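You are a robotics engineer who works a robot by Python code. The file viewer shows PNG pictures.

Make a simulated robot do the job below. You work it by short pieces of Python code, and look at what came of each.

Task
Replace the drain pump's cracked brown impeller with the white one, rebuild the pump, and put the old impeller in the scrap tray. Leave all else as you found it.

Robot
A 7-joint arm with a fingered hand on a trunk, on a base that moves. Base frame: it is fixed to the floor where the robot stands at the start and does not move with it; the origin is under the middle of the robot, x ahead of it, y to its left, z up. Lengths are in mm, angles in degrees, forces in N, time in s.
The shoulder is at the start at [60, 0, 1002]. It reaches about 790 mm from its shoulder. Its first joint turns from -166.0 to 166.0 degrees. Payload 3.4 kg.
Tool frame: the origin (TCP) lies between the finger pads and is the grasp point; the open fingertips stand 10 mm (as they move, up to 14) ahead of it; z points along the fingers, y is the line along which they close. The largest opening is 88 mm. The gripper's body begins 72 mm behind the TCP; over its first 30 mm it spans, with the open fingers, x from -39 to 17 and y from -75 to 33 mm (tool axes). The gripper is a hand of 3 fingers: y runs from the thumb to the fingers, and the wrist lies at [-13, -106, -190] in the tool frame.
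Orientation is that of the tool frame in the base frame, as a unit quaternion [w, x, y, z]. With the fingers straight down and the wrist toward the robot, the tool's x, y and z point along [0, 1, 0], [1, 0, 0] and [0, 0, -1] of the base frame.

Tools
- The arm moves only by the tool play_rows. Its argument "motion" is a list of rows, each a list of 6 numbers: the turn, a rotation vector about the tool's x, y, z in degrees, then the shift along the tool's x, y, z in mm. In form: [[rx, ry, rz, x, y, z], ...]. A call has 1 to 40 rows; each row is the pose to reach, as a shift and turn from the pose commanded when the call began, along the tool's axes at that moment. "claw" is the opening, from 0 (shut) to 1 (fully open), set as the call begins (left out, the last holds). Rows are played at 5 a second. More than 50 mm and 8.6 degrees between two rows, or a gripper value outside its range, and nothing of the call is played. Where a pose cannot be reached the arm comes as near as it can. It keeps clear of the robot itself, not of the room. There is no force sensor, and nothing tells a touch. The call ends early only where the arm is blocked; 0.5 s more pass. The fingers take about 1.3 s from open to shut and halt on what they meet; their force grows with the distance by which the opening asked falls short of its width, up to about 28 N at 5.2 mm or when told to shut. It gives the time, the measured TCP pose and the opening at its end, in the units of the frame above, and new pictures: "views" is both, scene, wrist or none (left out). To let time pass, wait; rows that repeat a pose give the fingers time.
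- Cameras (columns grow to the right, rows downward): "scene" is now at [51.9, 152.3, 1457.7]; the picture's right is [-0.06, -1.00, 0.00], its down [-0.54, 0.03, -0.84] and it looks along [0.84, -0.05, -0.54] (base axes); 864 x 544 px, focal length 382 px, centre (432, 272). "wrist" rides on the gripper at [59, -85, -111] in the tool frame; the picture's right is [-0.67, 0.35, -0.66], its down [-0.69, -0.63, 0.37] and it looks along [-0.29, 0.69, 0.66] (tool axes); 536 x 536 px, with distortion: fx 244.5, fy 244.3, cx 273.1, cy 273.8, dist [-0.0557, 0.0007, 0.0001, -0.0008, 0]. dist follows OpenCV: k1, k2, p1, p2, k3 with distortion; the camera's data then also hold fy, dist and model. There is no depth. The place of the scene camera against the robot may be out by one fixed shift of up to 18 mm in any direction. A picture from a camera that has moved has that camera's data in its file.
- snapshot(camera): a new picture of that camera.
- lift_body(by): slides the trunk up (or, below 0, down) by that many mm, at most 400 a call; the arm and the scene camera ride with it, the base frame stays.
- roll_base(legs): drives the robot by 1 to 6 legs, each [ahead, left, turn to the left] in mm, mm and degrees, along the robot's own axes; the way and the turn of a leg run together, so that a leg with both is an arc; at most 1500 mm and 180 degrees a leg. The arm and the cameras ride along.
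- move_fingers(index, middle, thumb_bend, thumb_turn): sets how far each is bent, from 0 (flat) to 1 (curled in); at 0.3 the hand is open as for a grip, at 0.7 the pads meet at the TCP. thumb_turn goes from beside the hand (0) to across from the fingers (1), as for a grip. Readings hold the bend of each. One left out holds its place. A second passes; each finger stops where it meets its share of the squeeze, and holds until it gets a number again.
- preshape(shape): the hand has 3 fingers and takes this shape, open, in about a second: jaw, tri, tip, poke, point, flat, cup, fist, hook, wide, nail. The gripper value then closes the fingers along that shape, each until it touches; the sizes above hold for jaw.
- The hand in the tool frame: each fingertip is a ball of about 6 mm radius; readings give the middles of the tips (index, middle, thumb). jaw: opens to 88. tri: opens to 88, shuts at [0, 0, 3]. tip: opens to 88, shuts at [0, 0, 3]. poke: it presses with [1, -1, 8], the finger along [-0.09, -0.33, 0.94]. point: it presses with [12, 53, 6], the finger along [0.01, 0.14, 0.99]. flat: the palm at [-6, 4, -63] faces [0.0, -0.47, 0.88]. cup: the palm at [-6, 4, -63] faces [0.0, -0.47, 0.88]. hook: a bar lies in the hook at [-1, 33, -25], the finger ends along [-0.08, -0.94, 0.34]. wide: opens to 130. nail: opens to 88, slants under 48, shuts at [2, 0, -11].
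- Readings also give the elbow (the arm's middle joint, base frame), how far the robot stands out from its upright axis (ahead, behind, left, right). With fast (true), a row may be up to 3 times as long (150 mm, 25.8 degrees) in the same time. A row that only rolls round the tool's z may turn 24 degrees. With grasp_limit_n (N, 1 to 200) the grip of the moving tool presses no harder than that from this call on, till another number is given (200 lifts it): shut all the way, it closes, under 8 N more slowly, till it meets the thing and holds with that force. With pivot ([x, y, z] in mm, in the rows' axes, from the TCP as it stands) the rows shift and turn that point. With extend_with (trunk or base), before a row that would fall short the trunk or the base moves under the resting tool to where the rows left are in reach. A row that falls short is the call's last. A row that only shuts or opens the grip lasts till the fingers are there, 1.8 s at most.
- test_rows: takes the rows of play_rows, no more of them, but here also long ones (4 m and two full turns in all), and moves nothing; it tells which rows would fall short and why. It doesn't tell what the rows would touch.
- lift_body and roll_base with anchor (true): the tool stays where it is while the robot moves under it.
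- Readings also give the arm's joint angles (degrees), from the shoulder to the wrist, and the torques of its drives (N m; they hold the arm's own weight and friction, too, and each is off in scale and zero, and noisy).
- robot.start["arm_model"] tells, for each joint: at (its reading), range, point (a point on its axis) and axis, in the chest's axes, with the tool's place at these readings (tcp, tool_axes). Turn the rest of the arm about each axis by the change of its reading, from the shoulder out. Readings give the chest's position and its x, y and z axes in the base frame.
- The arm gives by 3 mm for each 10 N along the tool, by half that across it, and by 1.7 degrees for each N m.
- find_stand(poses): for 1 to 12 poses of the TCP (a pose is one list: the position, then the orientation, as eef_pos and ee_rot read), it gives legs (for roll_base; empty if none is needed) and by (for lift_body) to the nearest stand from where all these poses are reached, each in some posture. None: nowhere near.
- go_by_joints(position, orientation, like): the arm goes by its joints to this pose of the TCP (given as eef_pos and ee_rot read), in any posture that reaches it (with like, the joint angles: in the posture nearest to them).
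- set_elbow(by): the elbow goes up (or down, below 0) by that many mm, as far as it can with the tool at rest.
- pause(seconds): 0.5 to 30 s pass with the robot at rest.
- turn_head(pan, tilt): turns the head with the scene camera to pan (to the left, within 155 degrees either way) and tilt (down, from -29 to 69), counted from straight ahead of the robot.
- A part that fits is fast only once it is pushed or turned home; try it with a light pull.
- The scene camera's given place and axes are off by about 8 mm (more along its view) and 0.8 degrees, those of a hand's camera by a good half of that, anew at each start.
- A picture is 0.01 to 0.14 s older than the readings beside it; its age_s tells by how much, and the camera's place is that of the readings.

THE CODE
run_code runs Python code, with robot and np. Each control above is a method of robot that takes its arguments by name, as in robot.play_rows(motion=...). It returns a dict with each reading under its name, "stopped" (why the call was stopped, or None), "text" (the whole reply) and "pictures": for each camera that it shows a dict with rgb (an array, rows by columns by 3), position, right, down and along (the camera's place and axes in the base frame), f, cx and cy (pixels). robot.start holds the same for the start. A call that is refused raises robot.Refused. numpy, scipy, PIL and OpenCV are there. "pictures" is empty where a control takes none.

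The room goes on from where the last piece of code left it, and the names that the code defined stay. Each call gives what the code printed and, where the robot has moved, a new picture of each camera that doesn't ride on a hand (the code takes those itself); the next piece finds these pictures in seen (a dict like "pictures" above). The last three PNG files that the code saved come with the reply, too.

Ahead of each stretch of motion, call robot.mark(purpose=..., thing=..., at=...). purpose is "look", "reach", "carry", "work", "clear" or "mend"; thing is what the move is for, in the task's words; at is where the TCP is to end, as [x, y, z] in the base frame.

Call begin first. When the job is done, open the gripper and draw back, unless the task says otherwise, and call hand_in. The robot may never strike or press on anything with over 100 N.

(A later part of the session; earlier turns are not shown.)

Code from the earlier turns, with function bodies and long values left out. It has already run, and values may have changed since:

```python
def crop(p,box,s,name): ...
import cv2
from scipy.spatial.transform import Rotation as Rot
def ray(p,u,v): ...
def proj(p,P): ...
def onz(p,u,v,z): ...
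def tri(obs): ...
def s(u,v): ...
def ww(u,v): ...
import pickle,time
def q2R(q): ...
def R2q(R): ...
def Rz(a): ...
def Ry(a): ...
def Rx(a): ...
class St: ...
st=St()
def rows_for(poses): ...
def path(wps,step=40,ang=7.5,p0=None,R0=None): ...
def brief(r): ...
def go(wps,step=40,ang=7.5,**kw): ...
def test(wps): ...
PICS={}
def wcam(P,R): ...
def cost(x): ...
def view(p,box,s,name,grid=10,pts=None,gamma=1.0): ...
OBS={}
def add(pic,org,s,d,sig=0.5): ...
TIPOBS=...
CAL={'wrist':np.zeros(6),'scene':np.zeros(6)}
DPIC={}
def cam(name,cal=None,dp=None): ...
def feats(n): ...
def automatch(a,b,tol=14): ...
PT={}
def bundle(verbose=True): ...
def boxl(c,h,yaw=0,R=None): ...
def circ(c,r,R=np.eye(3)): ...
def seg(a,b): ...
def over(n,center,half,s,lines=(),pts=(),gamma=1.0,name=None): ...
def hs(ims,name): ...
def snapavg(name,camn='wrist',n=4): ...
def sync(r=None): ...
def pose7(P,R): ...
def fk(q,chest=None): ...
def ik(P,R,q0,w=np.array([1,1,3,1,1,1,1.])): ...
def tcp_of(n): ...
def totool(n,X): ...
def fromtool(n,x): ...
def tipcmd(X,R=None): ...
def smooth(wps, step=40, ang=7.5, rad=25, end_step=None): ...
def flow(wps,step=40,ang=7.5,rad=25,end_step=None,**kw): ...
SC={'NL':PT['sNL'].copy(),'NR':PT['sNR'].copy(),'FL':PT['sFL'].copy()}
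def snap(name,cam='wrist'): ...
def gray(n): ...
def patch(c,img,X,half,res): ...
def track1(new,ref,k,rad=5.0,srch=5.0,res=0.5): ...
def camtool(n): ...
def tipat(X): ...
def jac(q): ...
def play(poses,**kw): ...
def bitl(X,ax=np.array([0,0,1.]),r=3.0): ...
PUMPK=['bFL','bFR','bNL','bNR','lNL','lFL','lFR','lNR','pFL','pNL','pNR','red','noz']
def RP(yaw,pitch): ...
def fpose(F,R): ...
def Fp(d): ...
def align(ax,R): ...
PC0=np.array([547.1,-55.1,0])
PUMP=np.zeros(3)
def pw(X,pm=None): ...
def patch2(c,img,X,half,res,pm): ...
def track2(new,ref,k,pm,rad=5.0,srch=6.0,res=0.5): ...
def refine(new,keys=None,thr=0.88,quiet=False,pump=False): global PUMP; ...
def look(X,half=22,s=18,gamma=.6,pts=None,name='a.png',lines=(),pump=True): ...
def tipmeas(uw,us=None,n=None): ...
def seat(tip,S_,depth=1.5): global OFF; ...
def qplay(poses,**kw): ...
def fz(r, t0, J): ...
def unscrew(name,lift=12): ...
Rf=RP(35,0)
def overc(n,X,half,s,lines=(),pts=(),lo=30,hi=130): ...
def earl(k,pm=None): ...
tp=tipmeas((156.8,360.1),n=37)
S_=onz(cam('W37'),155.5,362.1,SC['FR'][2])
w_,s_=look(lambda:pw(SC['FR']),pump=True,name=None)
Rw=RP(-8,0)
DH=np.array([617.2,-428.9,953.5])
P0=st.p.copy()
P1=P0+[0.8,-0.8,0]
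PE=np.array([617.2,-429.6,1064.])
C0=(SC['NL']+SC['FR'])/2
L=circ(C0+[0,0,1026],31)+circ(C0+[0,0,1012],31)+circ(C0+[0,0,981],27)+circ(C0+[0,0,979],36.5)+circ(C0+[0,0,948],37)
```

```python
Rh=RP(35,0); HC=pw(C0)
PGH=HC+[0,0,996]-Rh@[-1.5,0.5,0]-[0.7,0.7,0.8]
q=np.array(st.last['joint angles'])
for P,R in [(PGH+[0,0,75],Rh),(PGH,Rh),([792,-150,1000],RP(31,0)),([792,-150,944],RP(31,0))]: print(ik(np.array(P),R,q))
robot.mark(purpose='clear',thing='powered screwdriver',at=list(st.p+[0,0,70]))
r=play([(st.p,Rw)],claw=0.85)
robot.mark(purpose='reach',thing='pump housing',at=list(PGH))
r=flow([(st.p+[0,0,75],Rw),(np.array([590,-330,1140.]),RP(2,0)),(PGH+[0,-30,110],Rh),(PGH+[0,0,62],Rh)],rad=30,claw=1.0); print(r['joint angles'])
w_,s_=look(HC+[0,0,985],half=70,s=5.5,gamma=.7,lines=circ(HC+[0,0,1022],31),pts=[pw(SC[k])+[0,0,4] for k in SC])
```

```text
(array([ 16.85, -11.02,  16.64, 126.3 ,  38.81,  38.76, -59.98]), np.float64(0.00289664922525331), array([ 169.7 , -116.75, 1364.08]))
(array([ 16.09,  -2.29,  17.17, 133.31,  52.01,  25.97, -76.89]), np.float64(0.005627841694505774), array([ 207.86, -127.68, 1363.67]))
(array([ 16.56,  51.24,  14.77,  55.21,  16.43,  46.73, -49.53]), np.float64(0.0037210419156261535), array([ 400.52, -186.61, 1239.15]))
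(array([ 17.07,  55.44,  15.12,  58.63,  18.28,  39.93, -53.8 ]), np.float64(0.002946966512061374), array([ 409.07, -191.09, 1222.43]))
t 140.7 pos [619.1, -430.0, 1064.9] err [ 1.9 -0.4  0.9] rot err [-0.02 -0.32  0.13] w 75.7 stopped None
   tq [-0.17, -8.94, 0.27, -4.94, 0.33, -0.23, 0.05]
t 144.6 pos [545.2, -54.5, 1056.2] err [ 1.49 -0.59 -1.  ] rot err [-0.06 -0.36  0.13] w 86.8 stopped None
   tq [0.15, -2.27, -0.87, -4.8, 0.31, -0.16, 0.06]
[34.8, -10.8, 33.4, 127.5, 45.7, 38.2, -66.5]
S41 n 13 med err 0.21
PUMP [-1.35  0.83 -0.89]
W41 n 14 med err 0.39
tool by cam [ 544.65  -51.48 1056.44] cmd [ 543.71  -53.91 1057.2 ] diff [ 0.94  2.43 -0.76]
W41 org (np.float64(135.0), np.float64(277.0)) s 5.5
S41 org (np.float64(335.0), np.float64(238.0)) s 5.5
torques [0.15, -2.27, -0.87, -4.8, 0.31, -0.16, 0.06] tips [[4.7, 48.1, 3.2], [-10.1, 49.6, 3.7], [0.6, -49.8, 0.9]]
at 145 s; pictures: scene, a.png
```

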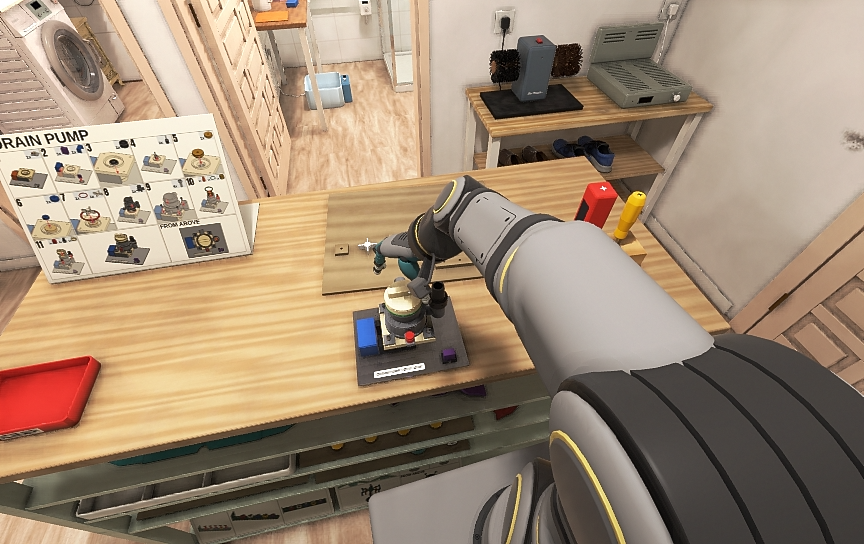

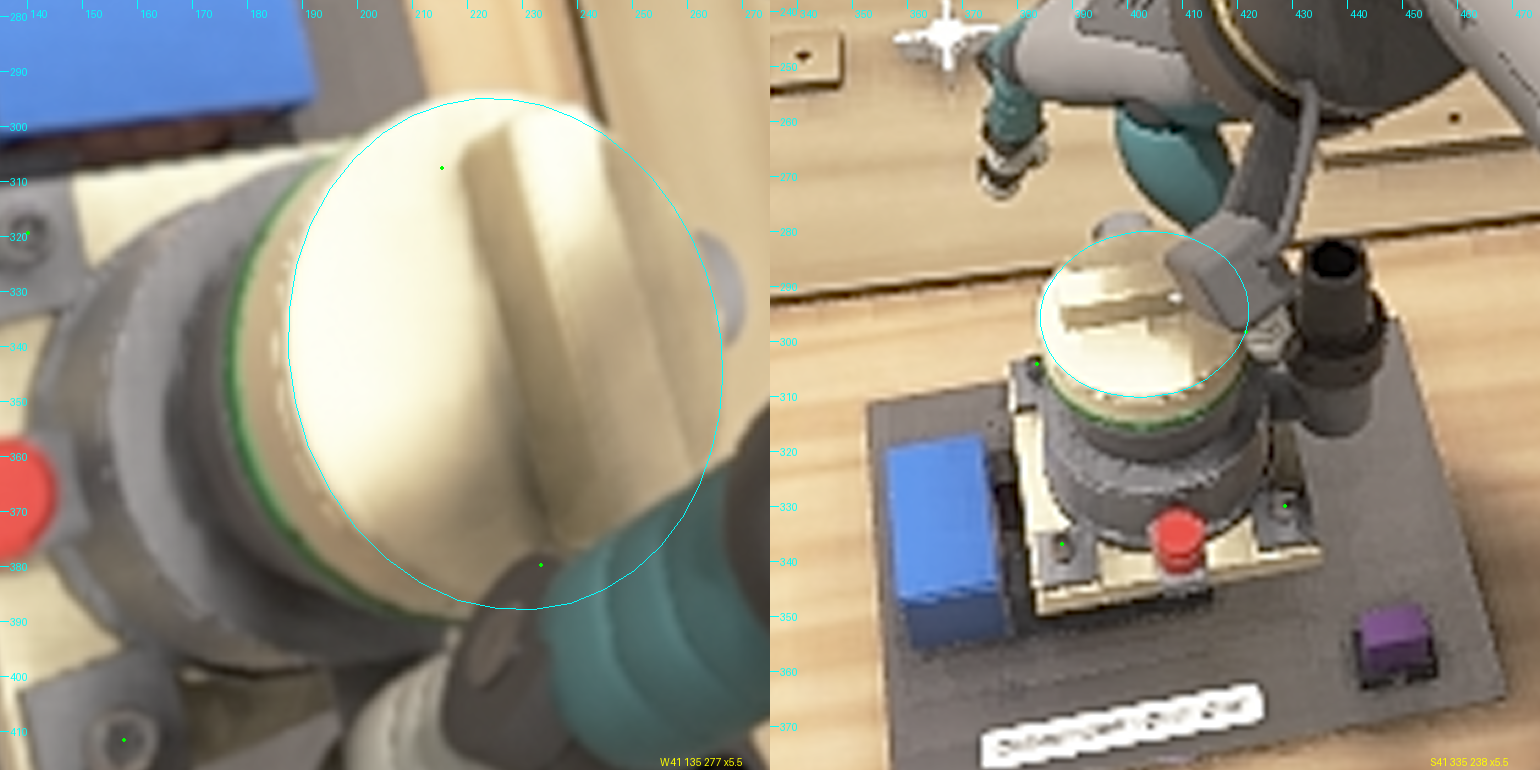

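```python
import copy
SAVE=copy.deepcopy((CAL,DPIC,PT,OBS))
def moving(X): return (440<X[0]<650 and -175<X[1]<65 and 880<X[2]<1060) or (570<X[0]<670 and -470<X[1]<-385 and 958<X[2]<1300)
def automatch2(a,b,tol=3):
    ka,da=feats(a);kb,db=feats(b);n=0; ca,cb=cam(a),cam(b)
    for m,m2 in cv2.BFMatcher().knnMatch(da,db,k=2):
        if m.distance<0.7*m2.distance:
            X,e=tri([(ca,*ka[m.queryIdx]),(cb,*kb[m.trainIdx])]); dist=(X-ca['position'])@ca['along']
            if 150<dist<5000 and np.linalg.norm(proj(ca,X)-ka[m.queryIdx])<tol and not moving(X):
                key='auto_%s_%d'%(a,m.queryIdx); OBS.setdefault(key,{})[a]=(*ka[m.queryIdx],0.5); OBS[key][b]=(*kb[m.trainIdx],0.5); n+=1
    return n
for n in ['W37','W38','W39','W41','W31','W34','W26','W24','W40','W13','W15']:
    d=DPIC[n].copy(); pm=PUMP.copy(); PUMP=PICS[n].get('pump',np.zeros(3)); got=refine(n,quiet=True); 
    for k,uv in got.items():
        if k in PUMPK:   # bring the observation back to the pump's first place
            uv=uv-proj(cam(n),pw(PT[k]))+proj(cam(n),PT[k])
        OBS[k][n]=(*uv,0.4)
    PUMP=pm
for a,b in [('W1','W37'),('W1','W41'),('W2','W37'),('W2','W41'),('W1','W39'),('W7','W21'),('W7','W23'),('W8','W21'),('W9','W22'),('W1','W31'),('W1','W26')]: print(a,b,automatch2(a,b))
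# thin out the many scene-to-scene and far matches, drop the pair with no baseline
rng=np.random.default_rng(0)
for k in list(OBS):
    if k.startswith('auto') and all(PICS[p]['cam']=='scene' for p in OBS[k]) and (len(OBS[k])==2 and ('S7' in OBS[k]) and rng.random()<0.93): OBS.pop(k); PT.pop(k,None)
SIGP=0.9
def bundle2():
    import scipy.sparse as sp, scipy.sparse.linalg as spl
    names=[k for k,v in OBS.items() if len(v)>=2]
    pics=sorted({p for k in names for p in OBS[k]}|{t[0] for t in TIPOBS})
    X0=np.array([PT[k] if k in PT else tri([(cam(p),u,v) for p,(u,v,_) in OBS[k].items()])[0] for k in names])
    idx={p:[(i,)+tuple(OBS[k][p]) for i,k in enumerate(names) if p in OBS[k]] for p in pics}; idx={p:np.array(v) for p,v in idx.items() if len(v)}
    nc=12+6*len(pics)
    def unpack(x): return {'wrist':x[:6],'scene':x[6:12]},{p:x[12+6*i:18+6*i] for i,p in enumerate(pics)},x[nc:].reshape(-1,3)
    def res(x):
        cal,dp,X=unpack(x); cs={p:cam(p,cal,dp) for p in pics}; out=[]
        for p,a in idx.items():
            e=((np.atleast_2d(proj(cs[p],X[a[:,0].astype(int)]))-a[:,1:3])/a[:,3:4]); n=np.linalg.norm(e,axis=1,keepdims=True)+1e-9
            out.append((e*np.sqrt(4*np.log1p(n**2/4))/n).ravel())
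        for p,i,u,v in TIPOBS:
            P=PICS[p]; out.append((proj(cs[p],P['tcp']+P['R']@P['tips'][i])-[u,v])/(1.3 if P['cam']=='scene' else 2.5))
        out.append(x[:6]/[5,5,10,.5,.5,.5]); out.append(x[6:12]/[14,14,18,.8,.8,.8])
        for p in pics: out.append(dp[p]/([SIGP]*3+[.12]*3 if PICS[p]['cam']=='wrist' else [.8]*3+[.06]*3))
        return np.concatenate(out)
    x=np.r_[CAL['wrist'],CAL['scene'],np.concatenate([DPIC.get(p,np.zeros(6)) for p in pics]),X0.ravel()]
    rowpt=np.concatenate([np.repeat(a[:,0].astype(int),2) for a in idx.values()]); lam=1e-6; r=res(x)
    for it in range(14):
        Jc=np.zeros((len(r),nc))
        for j in range(nc): d=np.zeros(len(x)); d[j]=1e-4; Jc[:,j]=(res(x+d)-r)/1e-4
        I,Jx,V_=[],[],[]
        for j in range(3):
            d=np.zeros(len(x)); d[nc+j::3]=1e-3; dr=(res(x+d)-r)/1e-3; I.append(np.arange(len(rowpt)));Jx.append(rowpt*3+j);V_.append(dr[:len(rowpt)])
        J=sp.hstack([sp.csr_matrix(Jc),sp.csr_matrix((np.concatenate(V_),(np.concatenate(I),np.concatenate(Jx))),shape=(len(r),len(x)-nc))]).tocsc()
        H=(J.T@J).tocsc(); g=J.T@r
        for _ in range(8):
            dx=-spl.spsolve(H+sp.diags(np.r_[np.full(nc,1e-9),lam*H.diagonal()[nc:]+1e-7]),g); r2=res(x+dx)
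            if r2@r2<r@r: break
            lam*=10
        else: break
        imp=r@r-r2@r2; x=x+dx; r=r2; lam=max(lam/10,1e-8)
        if imp<0.05: break
    cal,dp,X=unpack(x); CAL.update(cal); DPIC.update(dp); PT.update(dict(zip(names,X)))
    lu=spl.splu((H+1e-9*sp.eye(len(x))).tocsc()); E=np.zeros((len(x),12)); E[:12]=np.eye(12); sd=np.sqrt(np.diag(lu.solve(E)[:12]))
    print('it',it,'cost',r@r,len(r)-len(x),CAL,'sd',sd); return pics
t=time.time(); pics=bundle2(); print(time.time()-t)
for k in ['sNL','sNR','sFL','imp','hole','dhole','h1','h4','pFL','pNR','kNLb','dtop']: print(k,PT[k],PT[k]-SAVE[2][k])
for p in pics: print(p,DPIC[p])
for p,i,u,v in TIPOBS: P=PICS[p]; print(p,i,proj(cam(p),P['tcp']+P['R']@P['tips'][i])-[u,v])
```

```text
W37 n 12 med err 0.37
W38 n 12 med err 0.34
W39 n 11 med err 0.3
W41 n 14 med err 0.39
W31 n 15 med err 0.3
W34 n 14 med err 0.38
W26 n 13 med err 0.3
W24 n 6 med err 0.19
W40 n 6 med err 0.26
W13 n 13 med err 0.23
W15 n 14 med err 0.29
W1 W37 123
W1 W41 121
W2 W37 83
W2 W41 84
W1 W39 113
W7 W21 18
W7 W23 9
W8 W21 12
W9 W22 13
W1 W31 316
W1 W26 252
it 13 cost 3704.7626974805944 5472 {'wrist': array([ 4.49, -1.15,  9.79,  0.06,  0.07, -0.13]), 'scene': array([ 1.18, -4.95, 15.66,  0.84, -0.75, -0.1 ])} sd [0.62 0.59 1.02 0.07 0.06 0.06 0.83 0.98 1.21 0.08 0.06 0.07]
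93.42423152923584
sNL [517.29 -19.47 951.76] [ 2.95 -1.41 -2.4 ]
sNR [513.16 -89.48 951.24] [ 3.01 -1.59 -2.6 ]
sFL [586.95 -23.7  951.36] [ 2.88 -1.41 -2.07]
imp [803.49 -20.33 901.03] [ 3.21 -1.36 -1.56]
hole [812.37  39.15 896.25] [ 3.25 -1.07 -1.36]
dhole [ 620.17 -431.07  951.37] [ 2.49 -1.91 -1.36]
h1 [ 707.32 -173.83  898.67] [ 3.15 -1.38 -1.81]
h4 [ 692.65 -277.83  899.3 ] [ 3.04 -1.6  -1.82]
pFL [635.08  38.28 889.33] [ 3.02 -1.35 -1.32]
pNR [ 466.08 -153.77  886.03] [ 4.85 -4.47 -7.45]
kNLb [ 591.11 -375.96  882.88] [ 3.35 -1.92 -2.75]
dtop [ 619.46 -430.   1106.85] [ 2.65 -2.39 -2.21]
S0 [-0.14 -0.66 -0.46  0.04  0.01  0.02]
S1 [-0.25 -0.19 -0.25 -0.    0.02 -0.01]
S2 [-0.01 -0.17  0.02 -0.01 -0.   -0.01]
S3 [-0.64  0.31 -0.08 -0.01  0.02 -0.01]
S6 [ 0.11  0.42  0.08 -0.03 -0.03  0.  ]
S7 [ 0.81 -0.11  0.18 -0.   -0.    0.01]
S9 [ 0.45  0.09  0.18 -0.01 -0.01  0.01]
W0 [ 0.59 -0.4  -0.64  0.    0.09 -0.04]
W1 [-0.47  0.34 -1.33  0.06 -0.    0.06]
W13 [ 0.24  0.44 -0.03 -0.04  0.04  0.01]
W15 [-0.46  0.24  0.69 -0.02  0.01 -0.06]
W2 [ 0.63  1.12 -0.4  -0.04 -0.02 -0.  ]
W21 [-0.1   0.23 -0.04  0.05  0.04 -0.03]
W22 [ 0.11 -0.08 -0.01 -0.03  0.06 -0.07]
W23 [-0.39 -0.12  0.2  -0.06 -0.02 -0.05]
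W24 [-0.37  0.47 -0.53  0.04  0.06 -0.09]
W26 [-0.39 -0.08  0.69 -0.06 -0.09 -0.01]
W3 [ 0.63 -0.25 -0.2  -0.05  0.05 -0.05]
W31 [ 0.05 -0.68  1.66 -0.04  0.    0.1 ]
W34 [-0.1  -0.35 -0.29 -0.05 -0.05  0.02]
W37 [ 0.25 -0.39  0.7   0.13 -0.   -0.02]
W38 [-0.48 -0.06  0.83 -0.01 -0.04  0.03]
W39 [0.53 0.76 0.69 0.11 0.12 0.01]
W4 [ 0.25  0.61 -1.42  0.01 -0.06  0.01]
W40 [-0.09 -1.22 -0.02 -0.15  0.04 -0.03]
W41 [ 0.34  0.13  0.31  0.15  0.16 -0.01]
W5 [-0.47 -0.01 -0.11  0.06  0.02  0.08]
W6 [-0.38  0.35 -0.11  0.04 -0.11 -0.04]
W7 [ 0.54 -0.1  -0.33  0.01  0.1   0.02]
W8 [ 0.13 -0.05 -0.08 -0.04  0.    0.06]
W9 [-1.04 -0.2  -0.29 -0.01 -0.01  0.01]
S0 0 [-0.44  0.95]
S0 1 [-1.03 -0.35]
S1 0 [0.15 1.37]
S1 1 [-0.13  0.36]
S1 2 [ 0.66 -0.35]
S2 2 [ 0.67 -0.08]
W2 0 [ 0.72 -0.02]
W2 1 [-0.04 -0.95]
S7 2 [-0.21  0.38]
at 145 s; pictures: none, as the robot has not moved
```

```python
SH=np.array([3.0,-1.47,-2.3])
for k in SC: SC[k]=SC[k]+SH
PC0=PC0+[SH[0],SH[1],0]; C0=C0+[SH[0],SH[1],0]; DH=DH+[2.8,-1.8,-2]; TZ=178.0
PUMPK.remove('pNR')
Ws=[n for n in pics if PICS[n]['cam']=='wrist']
CAMp2=np.mean([(cam(n)['position']-PICS[n]['tcp'])@PICS[n]['R'] for n in Ws],0)
CAMR2=Rot.from_matrix([PICS[n]['R'].T@np.c_[cam(n)['right'],cam(n)['down'],cam(n)['along']] for n in Ws]).mean().as_matrix()
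print(CAMp2)
for n in Ws:
    if 'cmd' in PICS[n]: print(n,camtool(n)[0]-PICS[n]['cmd'][0],Rot.from_matrix(camtool(n)[1]@PICS[n]['cmd'][1].T).as_rotvec(degrees=True))
refine('S40',pump=True,quiet=True); refine('S41',pump=True,quiet=True)
HC=pw(C0); bias=camtool('W41')[0]-st.p; print(HC,bias)
PGH=HC+[0,0,994]-Rh@[-1.5,0.5,0]-np.array([1.3,0,0.3])
robot.mark(purpose='reach',thing='pump housing',at=list(PGH))
r=go([(PGH+[0,0,40],Rh,15),(PGH,Rh,14)])
w_,s_=look(HC+[0,0,985],half=70,s=5.5,gamma=.7,name='b.png')
r=play([(PGH,Rh)],claw=0.0); print(r['fingertips'],r['joint angles'])
w_,s_=look(HC+[0,0,985],half=70,s=5.5,gamma=.7)
```

```text
[  54.07  -76.02 -107.48]
W13 [ 1.13  0.32 -1.33] [-0.09 -0.36 -0.18]
W15 [ 1.93  0.14 -0.17] [-0.12 -0.36 -0.2 ]
W21 [ 1.73 -0.31  1.32] [-0.13 -0.35 -0.15]
W22 [ 2.35 -1.2   2.31] [-0.16 -0.32 -0.13]
W23 [ 0.5  -0.21  1.23] [-0.14 -0.39 -0.15]
W24 [-0.1   0.31  1.09] [-0.15 -0.24 -0.1 ]
W26 [ 1.07 -0.52 -0.48] [-0.09 -0.36 -0.12]
W31 [ 1.3  -0.16  0.2 ] [-0.15 -0.39 -0.11]
W34 [ 0.63 -0.72 -0.24] [-0.11 -0.41 -0.05]
W37 [ 1.61 -0.12  0.42] [-0.25 -0.18 -0.  ]
W38 [0.6  0.33 0.91] [-0.26 -0.4   0.03]
W39 [ 1.28  0.48 -0.12] [-0.26 -0.17  0.  ]
W40 [ 0.58 -0.15  1.1 ] [-0.14 -0.12 -0.03]
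W41 [ 1.2   0.7  -0.83] [ 0.03 -0.4   0.14]
S40 n 18 med err 0.22
PUMP [-1.81  0.85 -0.83]
S41 n 13 med err 0.17
PUMP [-1.88  0.77 -0.87]
[548.23 -55.79   0.  ] [ 1.2   0.7  -0.83]
t 146.3 pos [546.8, -55.5, 994.2] err [ 1.14 -0.65  0.5 ] rot err [-0.06 -0.36  0.13] w 86.8 stopped None
   tq [0.1, -3.08, -0.52, -3.13, 0.16, 0.05, 0.03]
S42 n 11 med err 0.24
PUMP [-2.15  0.92 -0.94]
W42 n 11 med err 0.41
tool by cam [545.77 -54.96 994.76] cmd [545.66 -54.85 993.7 ] diff [ 0.11 -0.11  1.06]
W42 org (np.float64(182.0), np.float64(258.0)) s 5.5
S42 org (np.float64(335.0), np.float64(237.0)) s 5.5
torques [0.1, -3.08, -0.52, -3.13, 0.16, 0.05, 0.03] tips [[4.7, 48.1, 3.2], [-10.1, 49.6, 3.7], [0.6, -49.8, 0.9]]
t 148.6 pos [547.8, -54.6, 994.6] err [2.14 0.25 0.9 ] rot err [-0.06 -0.61  0.23] w 47.5 stopped None
   tq [-0.07, -3.33, -0.47, -4.19, 0.21, 0.11, 0.11]
[[5.6, 35.3, 3.9], [-8.9, 30.3, 2.9], [-0.1, -27.3, 0.4]] [32.3, -1.4, 32.8, 132.7, 53.9, 26.0, -79.4]
S43 n 11 med err 0.23
PUMP [-2.04  0.98 -0.99]
W43 n 12 med err 0.45
tool by cam [546.51 -55.19 992.85] cmd [545.66 -54.85 993.7 ] diff [ 0.85 -0.34 -0.85]
W43 org (np.float64(183.0), np.float64(257.0)) s 5.5
S43 org (np.float64(335.0), np.float64(237.0)) s 5.5
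torques [-0.07, -3.33, -0.47, -4.19, 0.21, 0.11, 0.11] tips [[5.6, 35.3, 3.9], [-8.9, 30.3, 2.9], [-0.1, -27.3, 0.4]]
at 149 s; pictures: scene, b.png, a.png
```

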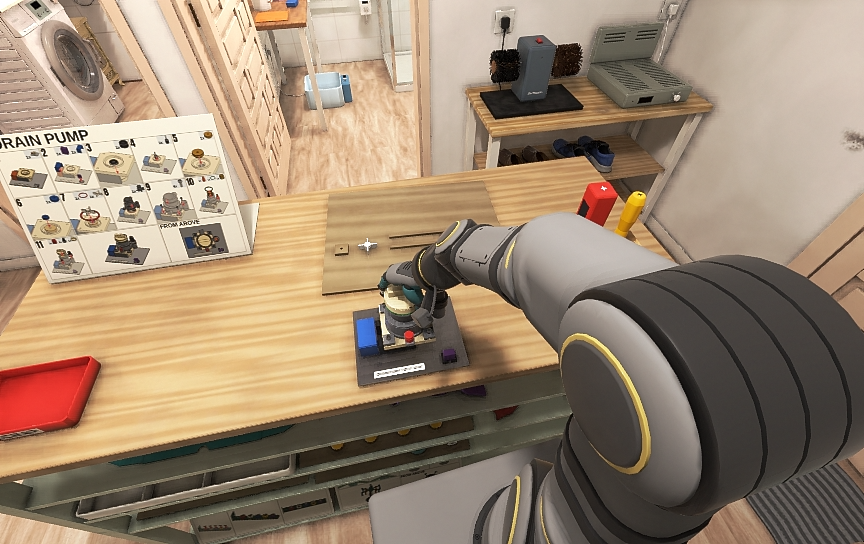

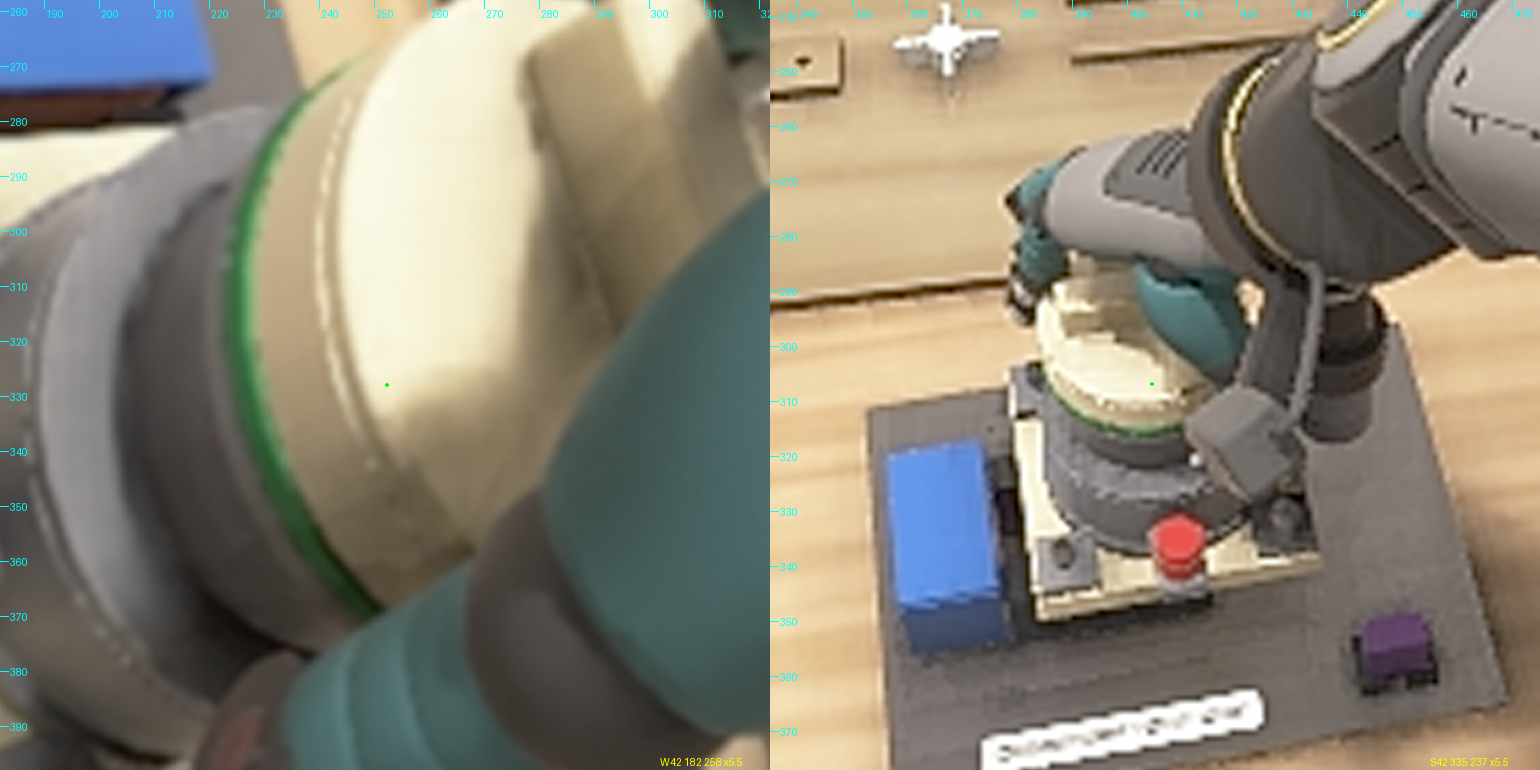

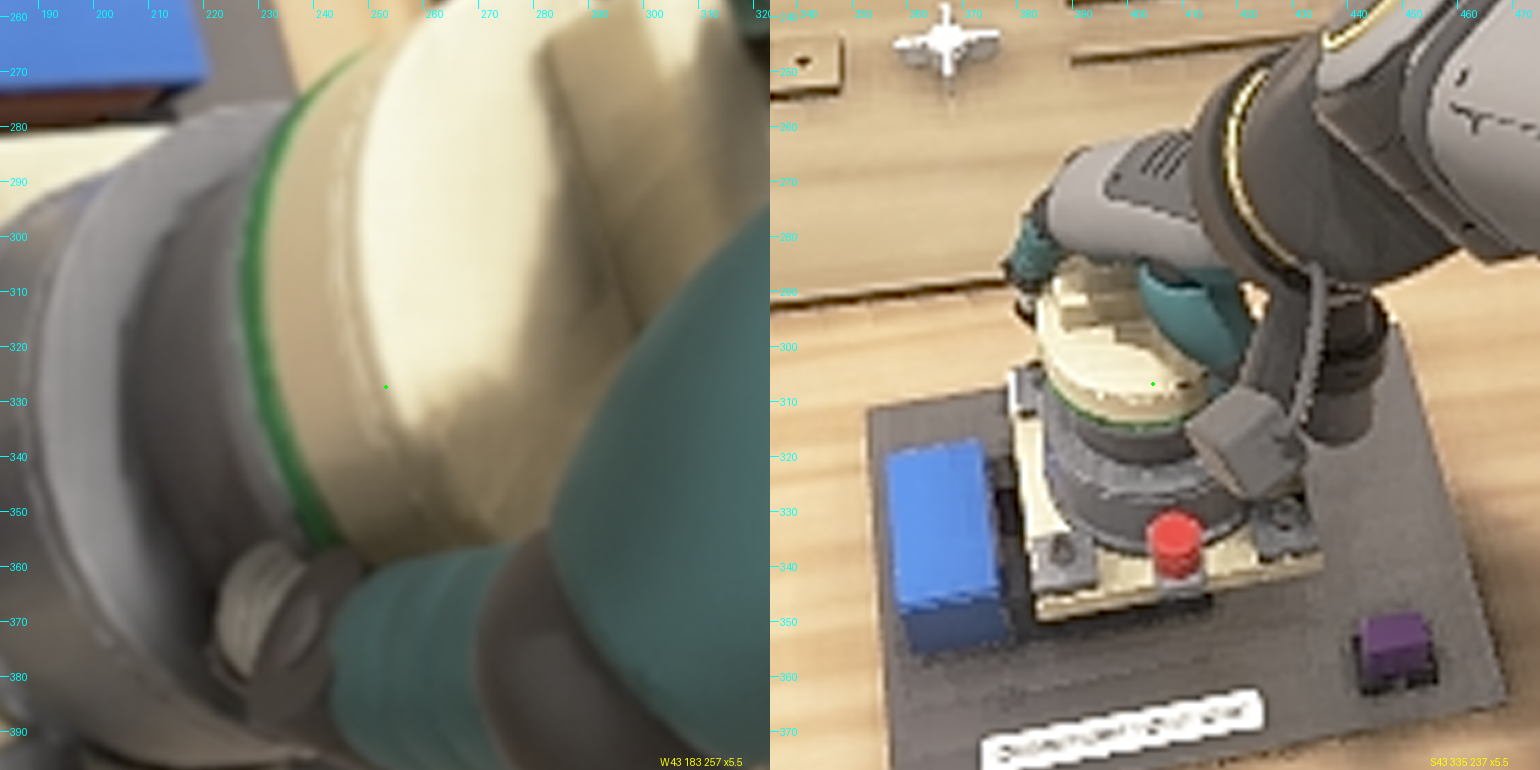

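```python
t0=np.array(st.last['joint torques']); J=jac(st.last['joint angles'])
HG=(st.p.copy(),st.R.copy())
robot.mark(purpose='carry',thing='pump housing',at=list(PGH+[0,0,60]))
r=play([(PGH+[0,0,z_],Rh) for z_ in (2,4,7,10)]); print('F',fz(r,t0,J),r['fingertips'])
w_,s_=look(HC+[0,0,965],half=50,s=8,gamma=.7)
hs([over(n,[170,350],(110,110),4,gamma=.7) for n in ('W43',w_)],'b.png')
```

```text
t 150.6 pos [548.2, -56.2, 1001.5] err [ 2.54 -1.35 -2.2 ] rot err [-0.11 -0.46  0.23] w 44.6 stopped None
   tq [0.16, -4.39, -0.46, -5.22, 0.35, 0.0, 0.16]
F -3.297176043979816 [[6.6, 34.2, 3.5], [-9.3, 28.1, 2.7], [-0.1, -27.3, 0.4]]
S44 n 10 med err 0.26
PUMP [-2.17  0.94 -0.97]
W44 n 8 med err 0.31
tool by cam [ 546.76  -54.58 1001.68] cmd [ 545.66  -54.85 1003.7 ] diff [ 1.1   0.27 -2.02]
W44 org (np.float64(177.0), np.float64(288.0)) s 8
S44 org (np.float64(355.0), np.float64(264.0)) s 8
torques [0.16, -4.39, -0.46, -5.22, 0.35, 0.0, 0.16] tips [[6.6, 34.2, 3.5], [-9.3, 28.1, 2.7], [-0.1, -27.3, 0.4]]
W43 org (np.int64(60), np.int64(240)) s 4
W44 org (np.int64(60), np.int64(240)) s 4
at 151 s; pictures: scene, a.png, b.png
```

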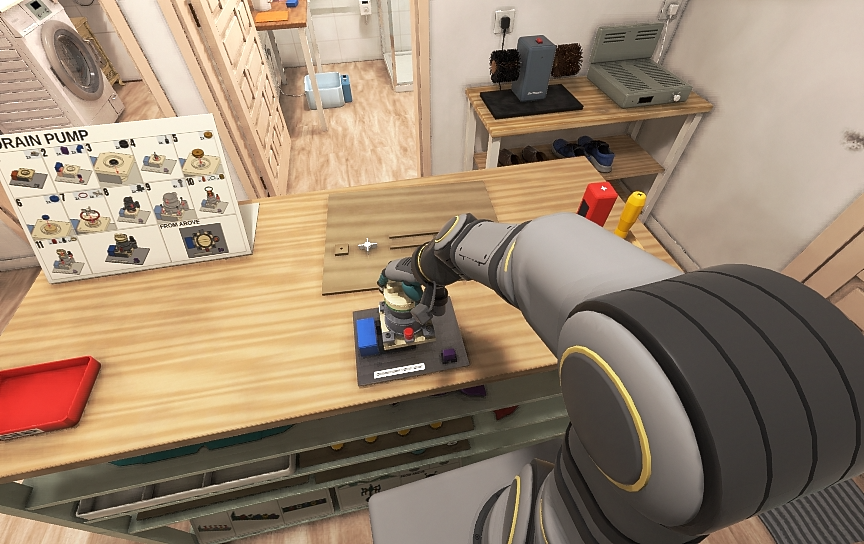

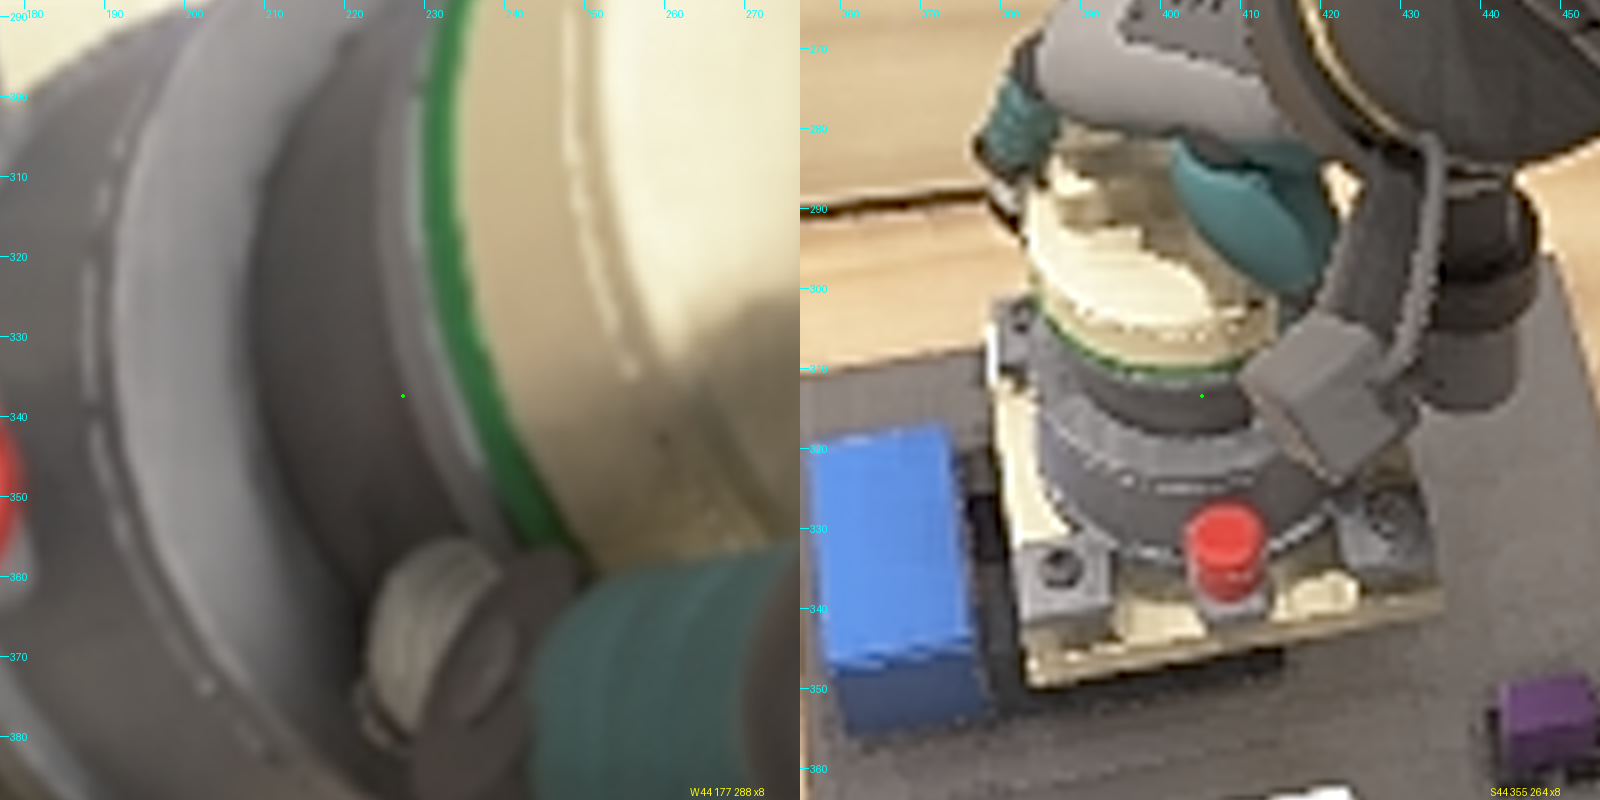

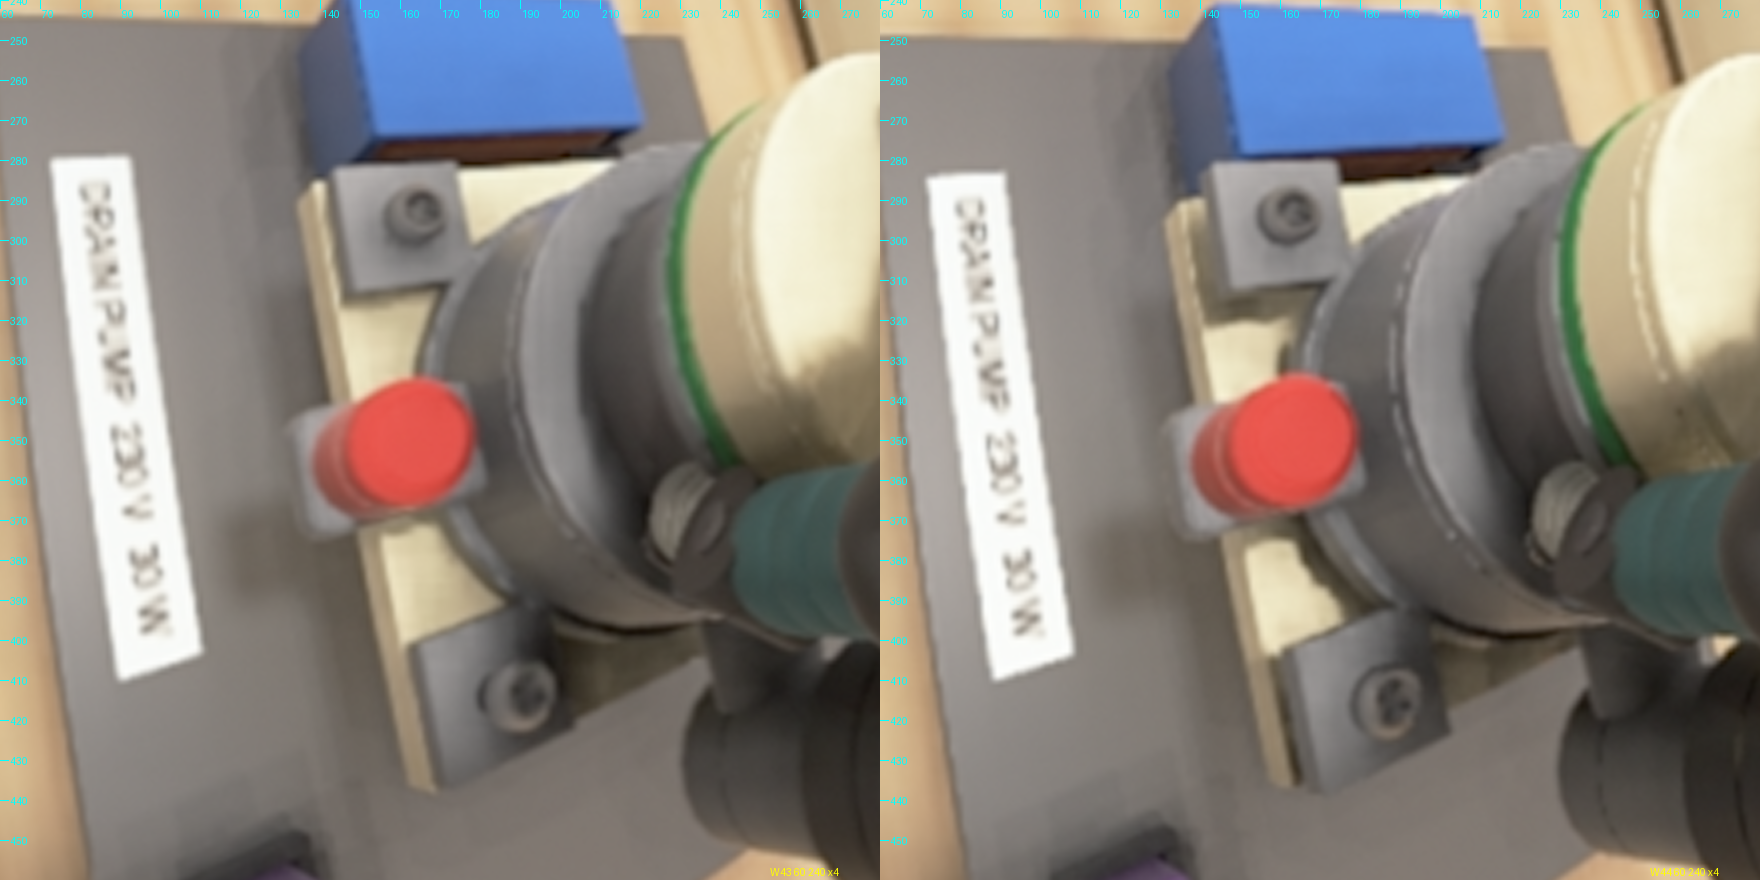

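```python
r=go([(PGH+[0,0,28],Rh,6),(PGH+[0,0,62],Rh,11)]); print('F',fz(r,t0,jac(r['joint angles'])),r['fingertips'])
w_,s_=look(HC+[0,0,985],half=55,s=7,gamma=.7)
hs([over(n,[180,350],(110,120),4,gamma=.7) for n in ('W44',w_)],'b.png')
```

```text
t 152.7 pos [547.1, -55.6, 1054.6] err [ 1.44 -0.75 -1.1 ] rot err [-0.01 -0.51  0.13] w 44.6 stopped None
   tq [-0.09, -3.44, -0.85, -5.56, 0.51, -0.14, 0.09]
F -3.1724152359627094 [[6.6, 34.2, 3.5], [-9.3, 28.1, 2.7], [-0.1, -27.3, 0.4]]
S45 n 12 med err 0.19
PUMP [-1.98  0.88 -0.89]
W45 n 8 med err 0.12
tool by cam [ 547.12  -54.93 1054.63] cmd [ 545.66  -54.85 1055.7 ] diff [ 1.46 -0.08 -1.07]
W45 org (np.float64(149.0), np.float64(290.0)) s 7
S45 org (np.float64(349.0), np.float64(252.0)) s 7
torques [-0.09, -3.44, -0.85, -5.56, 0.51, -0.14, 0.09] tips [[6.6, 34.2, 3.5], [-9.3, 28.1, 2.7], [-0.1, -27.3, 0.4]]
W44 org (np.int64(70), np.int64(230)) s 4
W45 org (np.int64(70), np.int64(230)) s 4
at 153 s; pictures: scene, a.png, b.png
```

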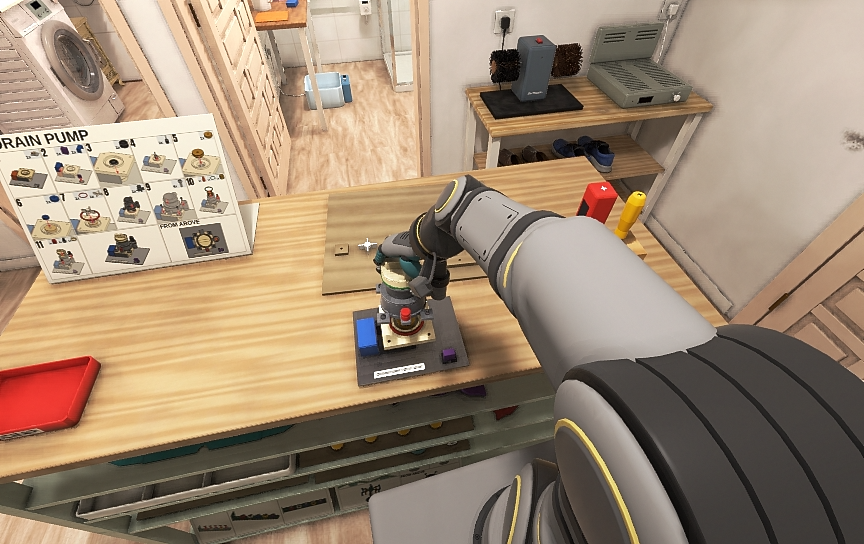

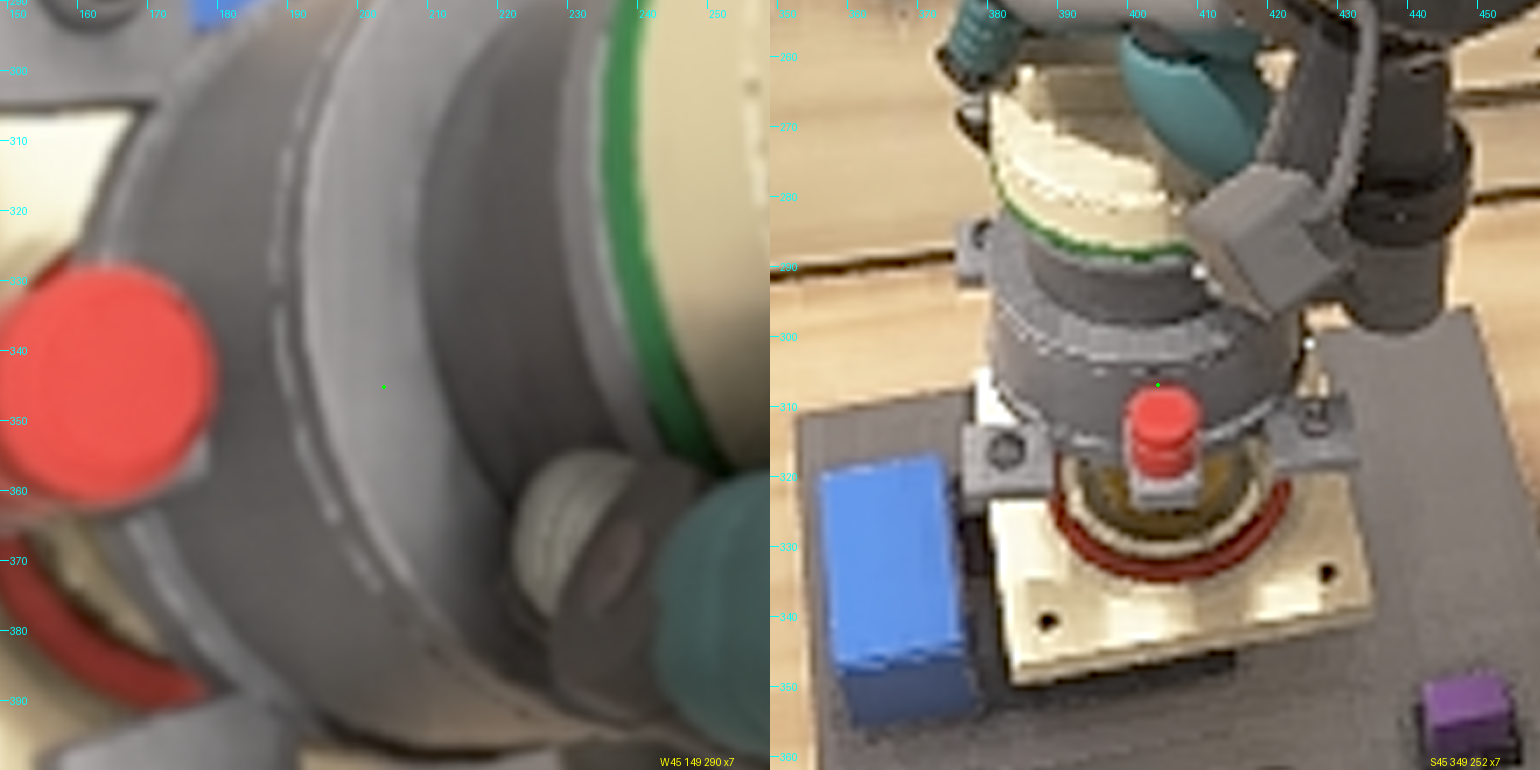

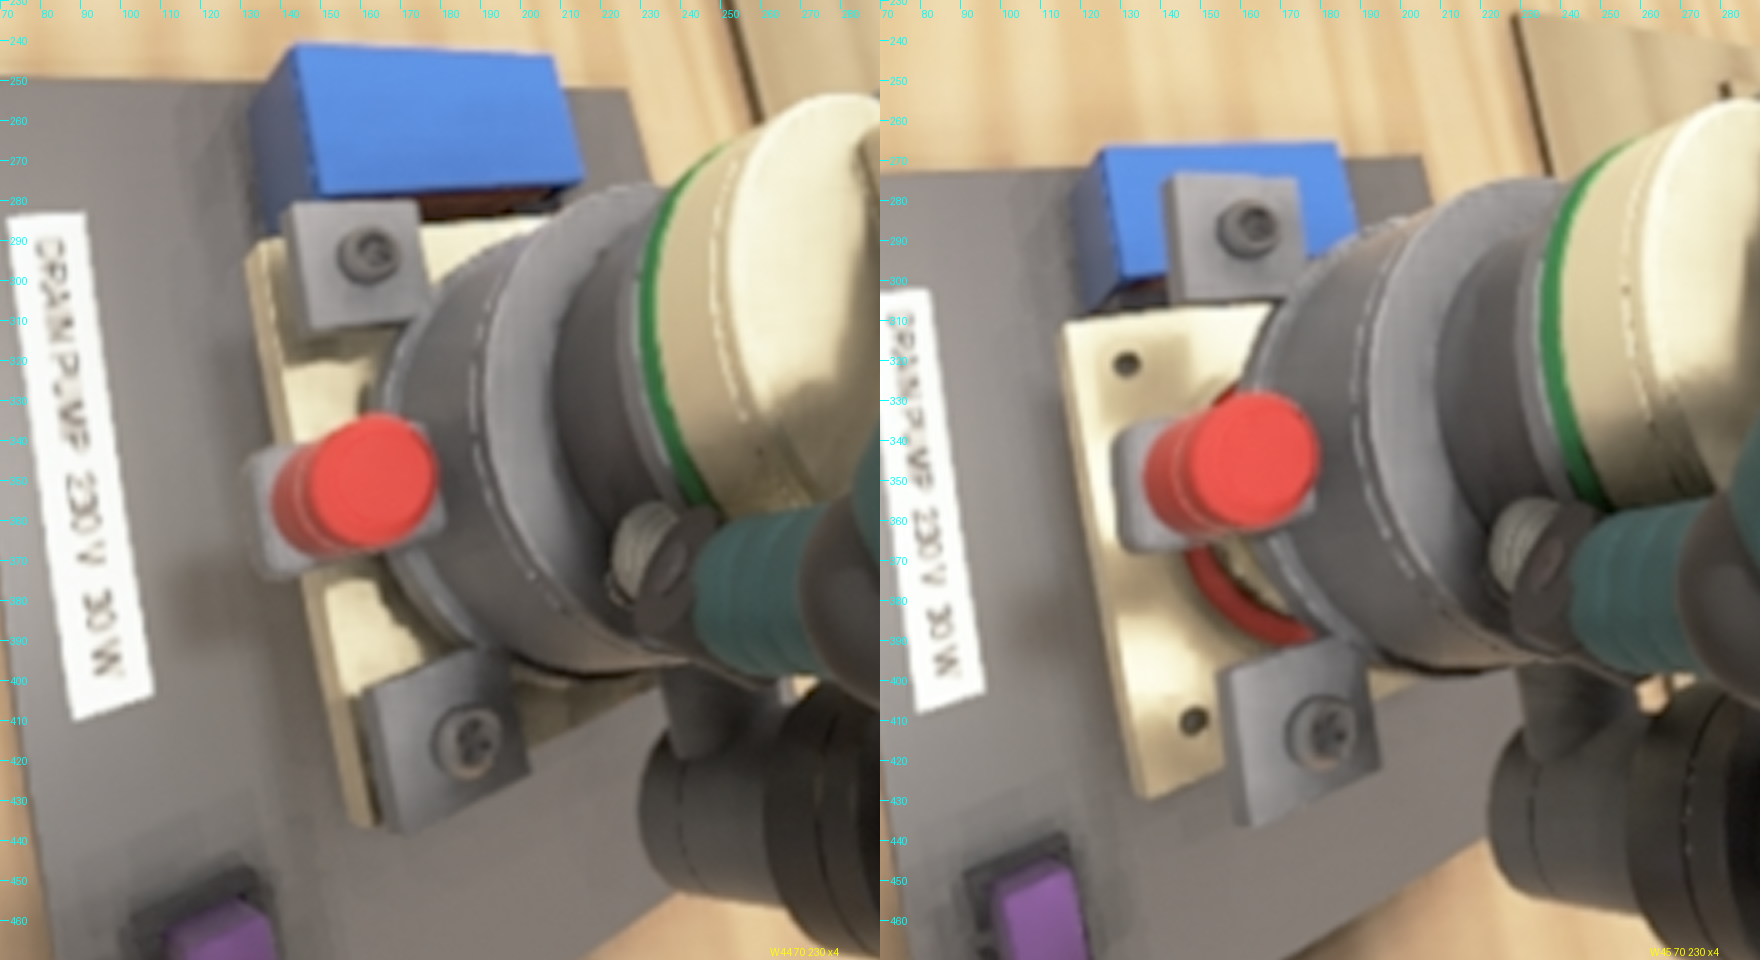

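```python
PYAW=np.degrees(np.arctan2(*(SC['FL']-SC['NL'])[[1,0]])); print(PYAW,np.linalg.norm(SC['FL']-SC['NL']),np.linalg.norm(SC['NR']-SC['NL']))
PUMP=np.array([-2.05,0.92,-0.93])
def Hseat(): return np.r_[pw(C0)[:2],944.5],Rz(PYAW+PUMP[2])
Hc,HR=Hseat()
def toH(X): return (X-Hc)@HR
c42=cam('W42')
for nm,uv in [('holeNL',((1127-880)/4+70,230+363/4)),('holeNR',((1194-880)/4+70,230+719/4))]:
    Y,e=tri([(cam('W45'),*uv),(cam('S45'),349+((1048 if nm=='holeNL' else 1327)-770)/7,252+(621 if nm=='holeNL' else 573)/7)]); print(nm,Y,e,toH(Y),[toH(onz(cam('W45'),*uv,z)) for z in (942,944.5)])
HM=dict(ear=4.0,e0=25.5,e1=43.3,rl=34.8,zl=32,rn=25.5,zn=32.5,rg=30,zg=60,rc=31,zc=74.5)
def hlines(c,R,m=HM):
    L=[]
    for sx in (-1,1):
        for sy in (-1,1):
            q=np.array([[m['e0'],m['e0']],[m['e0'],m['e1']],[m['e1'],m['e1']],[m['e1'],m['e0']],[m['e0'],m['e0']]])*[sx,sy]
            L.append(np.c_[q,np.full(5,m['ear'])])
    L+=circ([0,0,m['zl']],m['rl'])+circ([0,0,m['zn']],m['rn'])+circ([0,0,m['zg']],m['rg'])+circ([0,0,m['zc']],m['rc'])+circ([-50.5,0,29],7)+circ([0,-57.5,85],6)
    return [c+l@R.T for l in L]
print(toH(pw(PT['red'])),toH(pw(PT['noz'])))
hs([over('W42',[205,350],(90,110),5,hlines(Hc,HR),gamma=.7),over('W41',[195,350],(75,91.67),6,hlines(Hc,HR),gamma=.7)[:1100]],'a.png')
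```

```text
-3.4823658946173235 69.86090889467032 69.96502239068155
holeNL [515.65 -17.86 943.93] [0.1, 0.1] [-35.22  35.18  -0.57] [array([-34.62,  35.68,  -2.5 ]), array([-35.3,  35.2,   0. ])]
holeNR [510.96 -87.67 942.67] [0.1, 0.1] [-34.52 -34.79  -1.83] [array([-34.35, -34.79,  -2.5 ]), array([-35.04, -34.47,   0.  ])]
[-49.76   0.15  30.02] [  0.18 -57.94  85.51]
W42 org (np.int64(115), np.int64(240)) s 5
W41 org (np.int64(120), np.float64(258.33)) s 6
at 153 s; pictures: a.png
```

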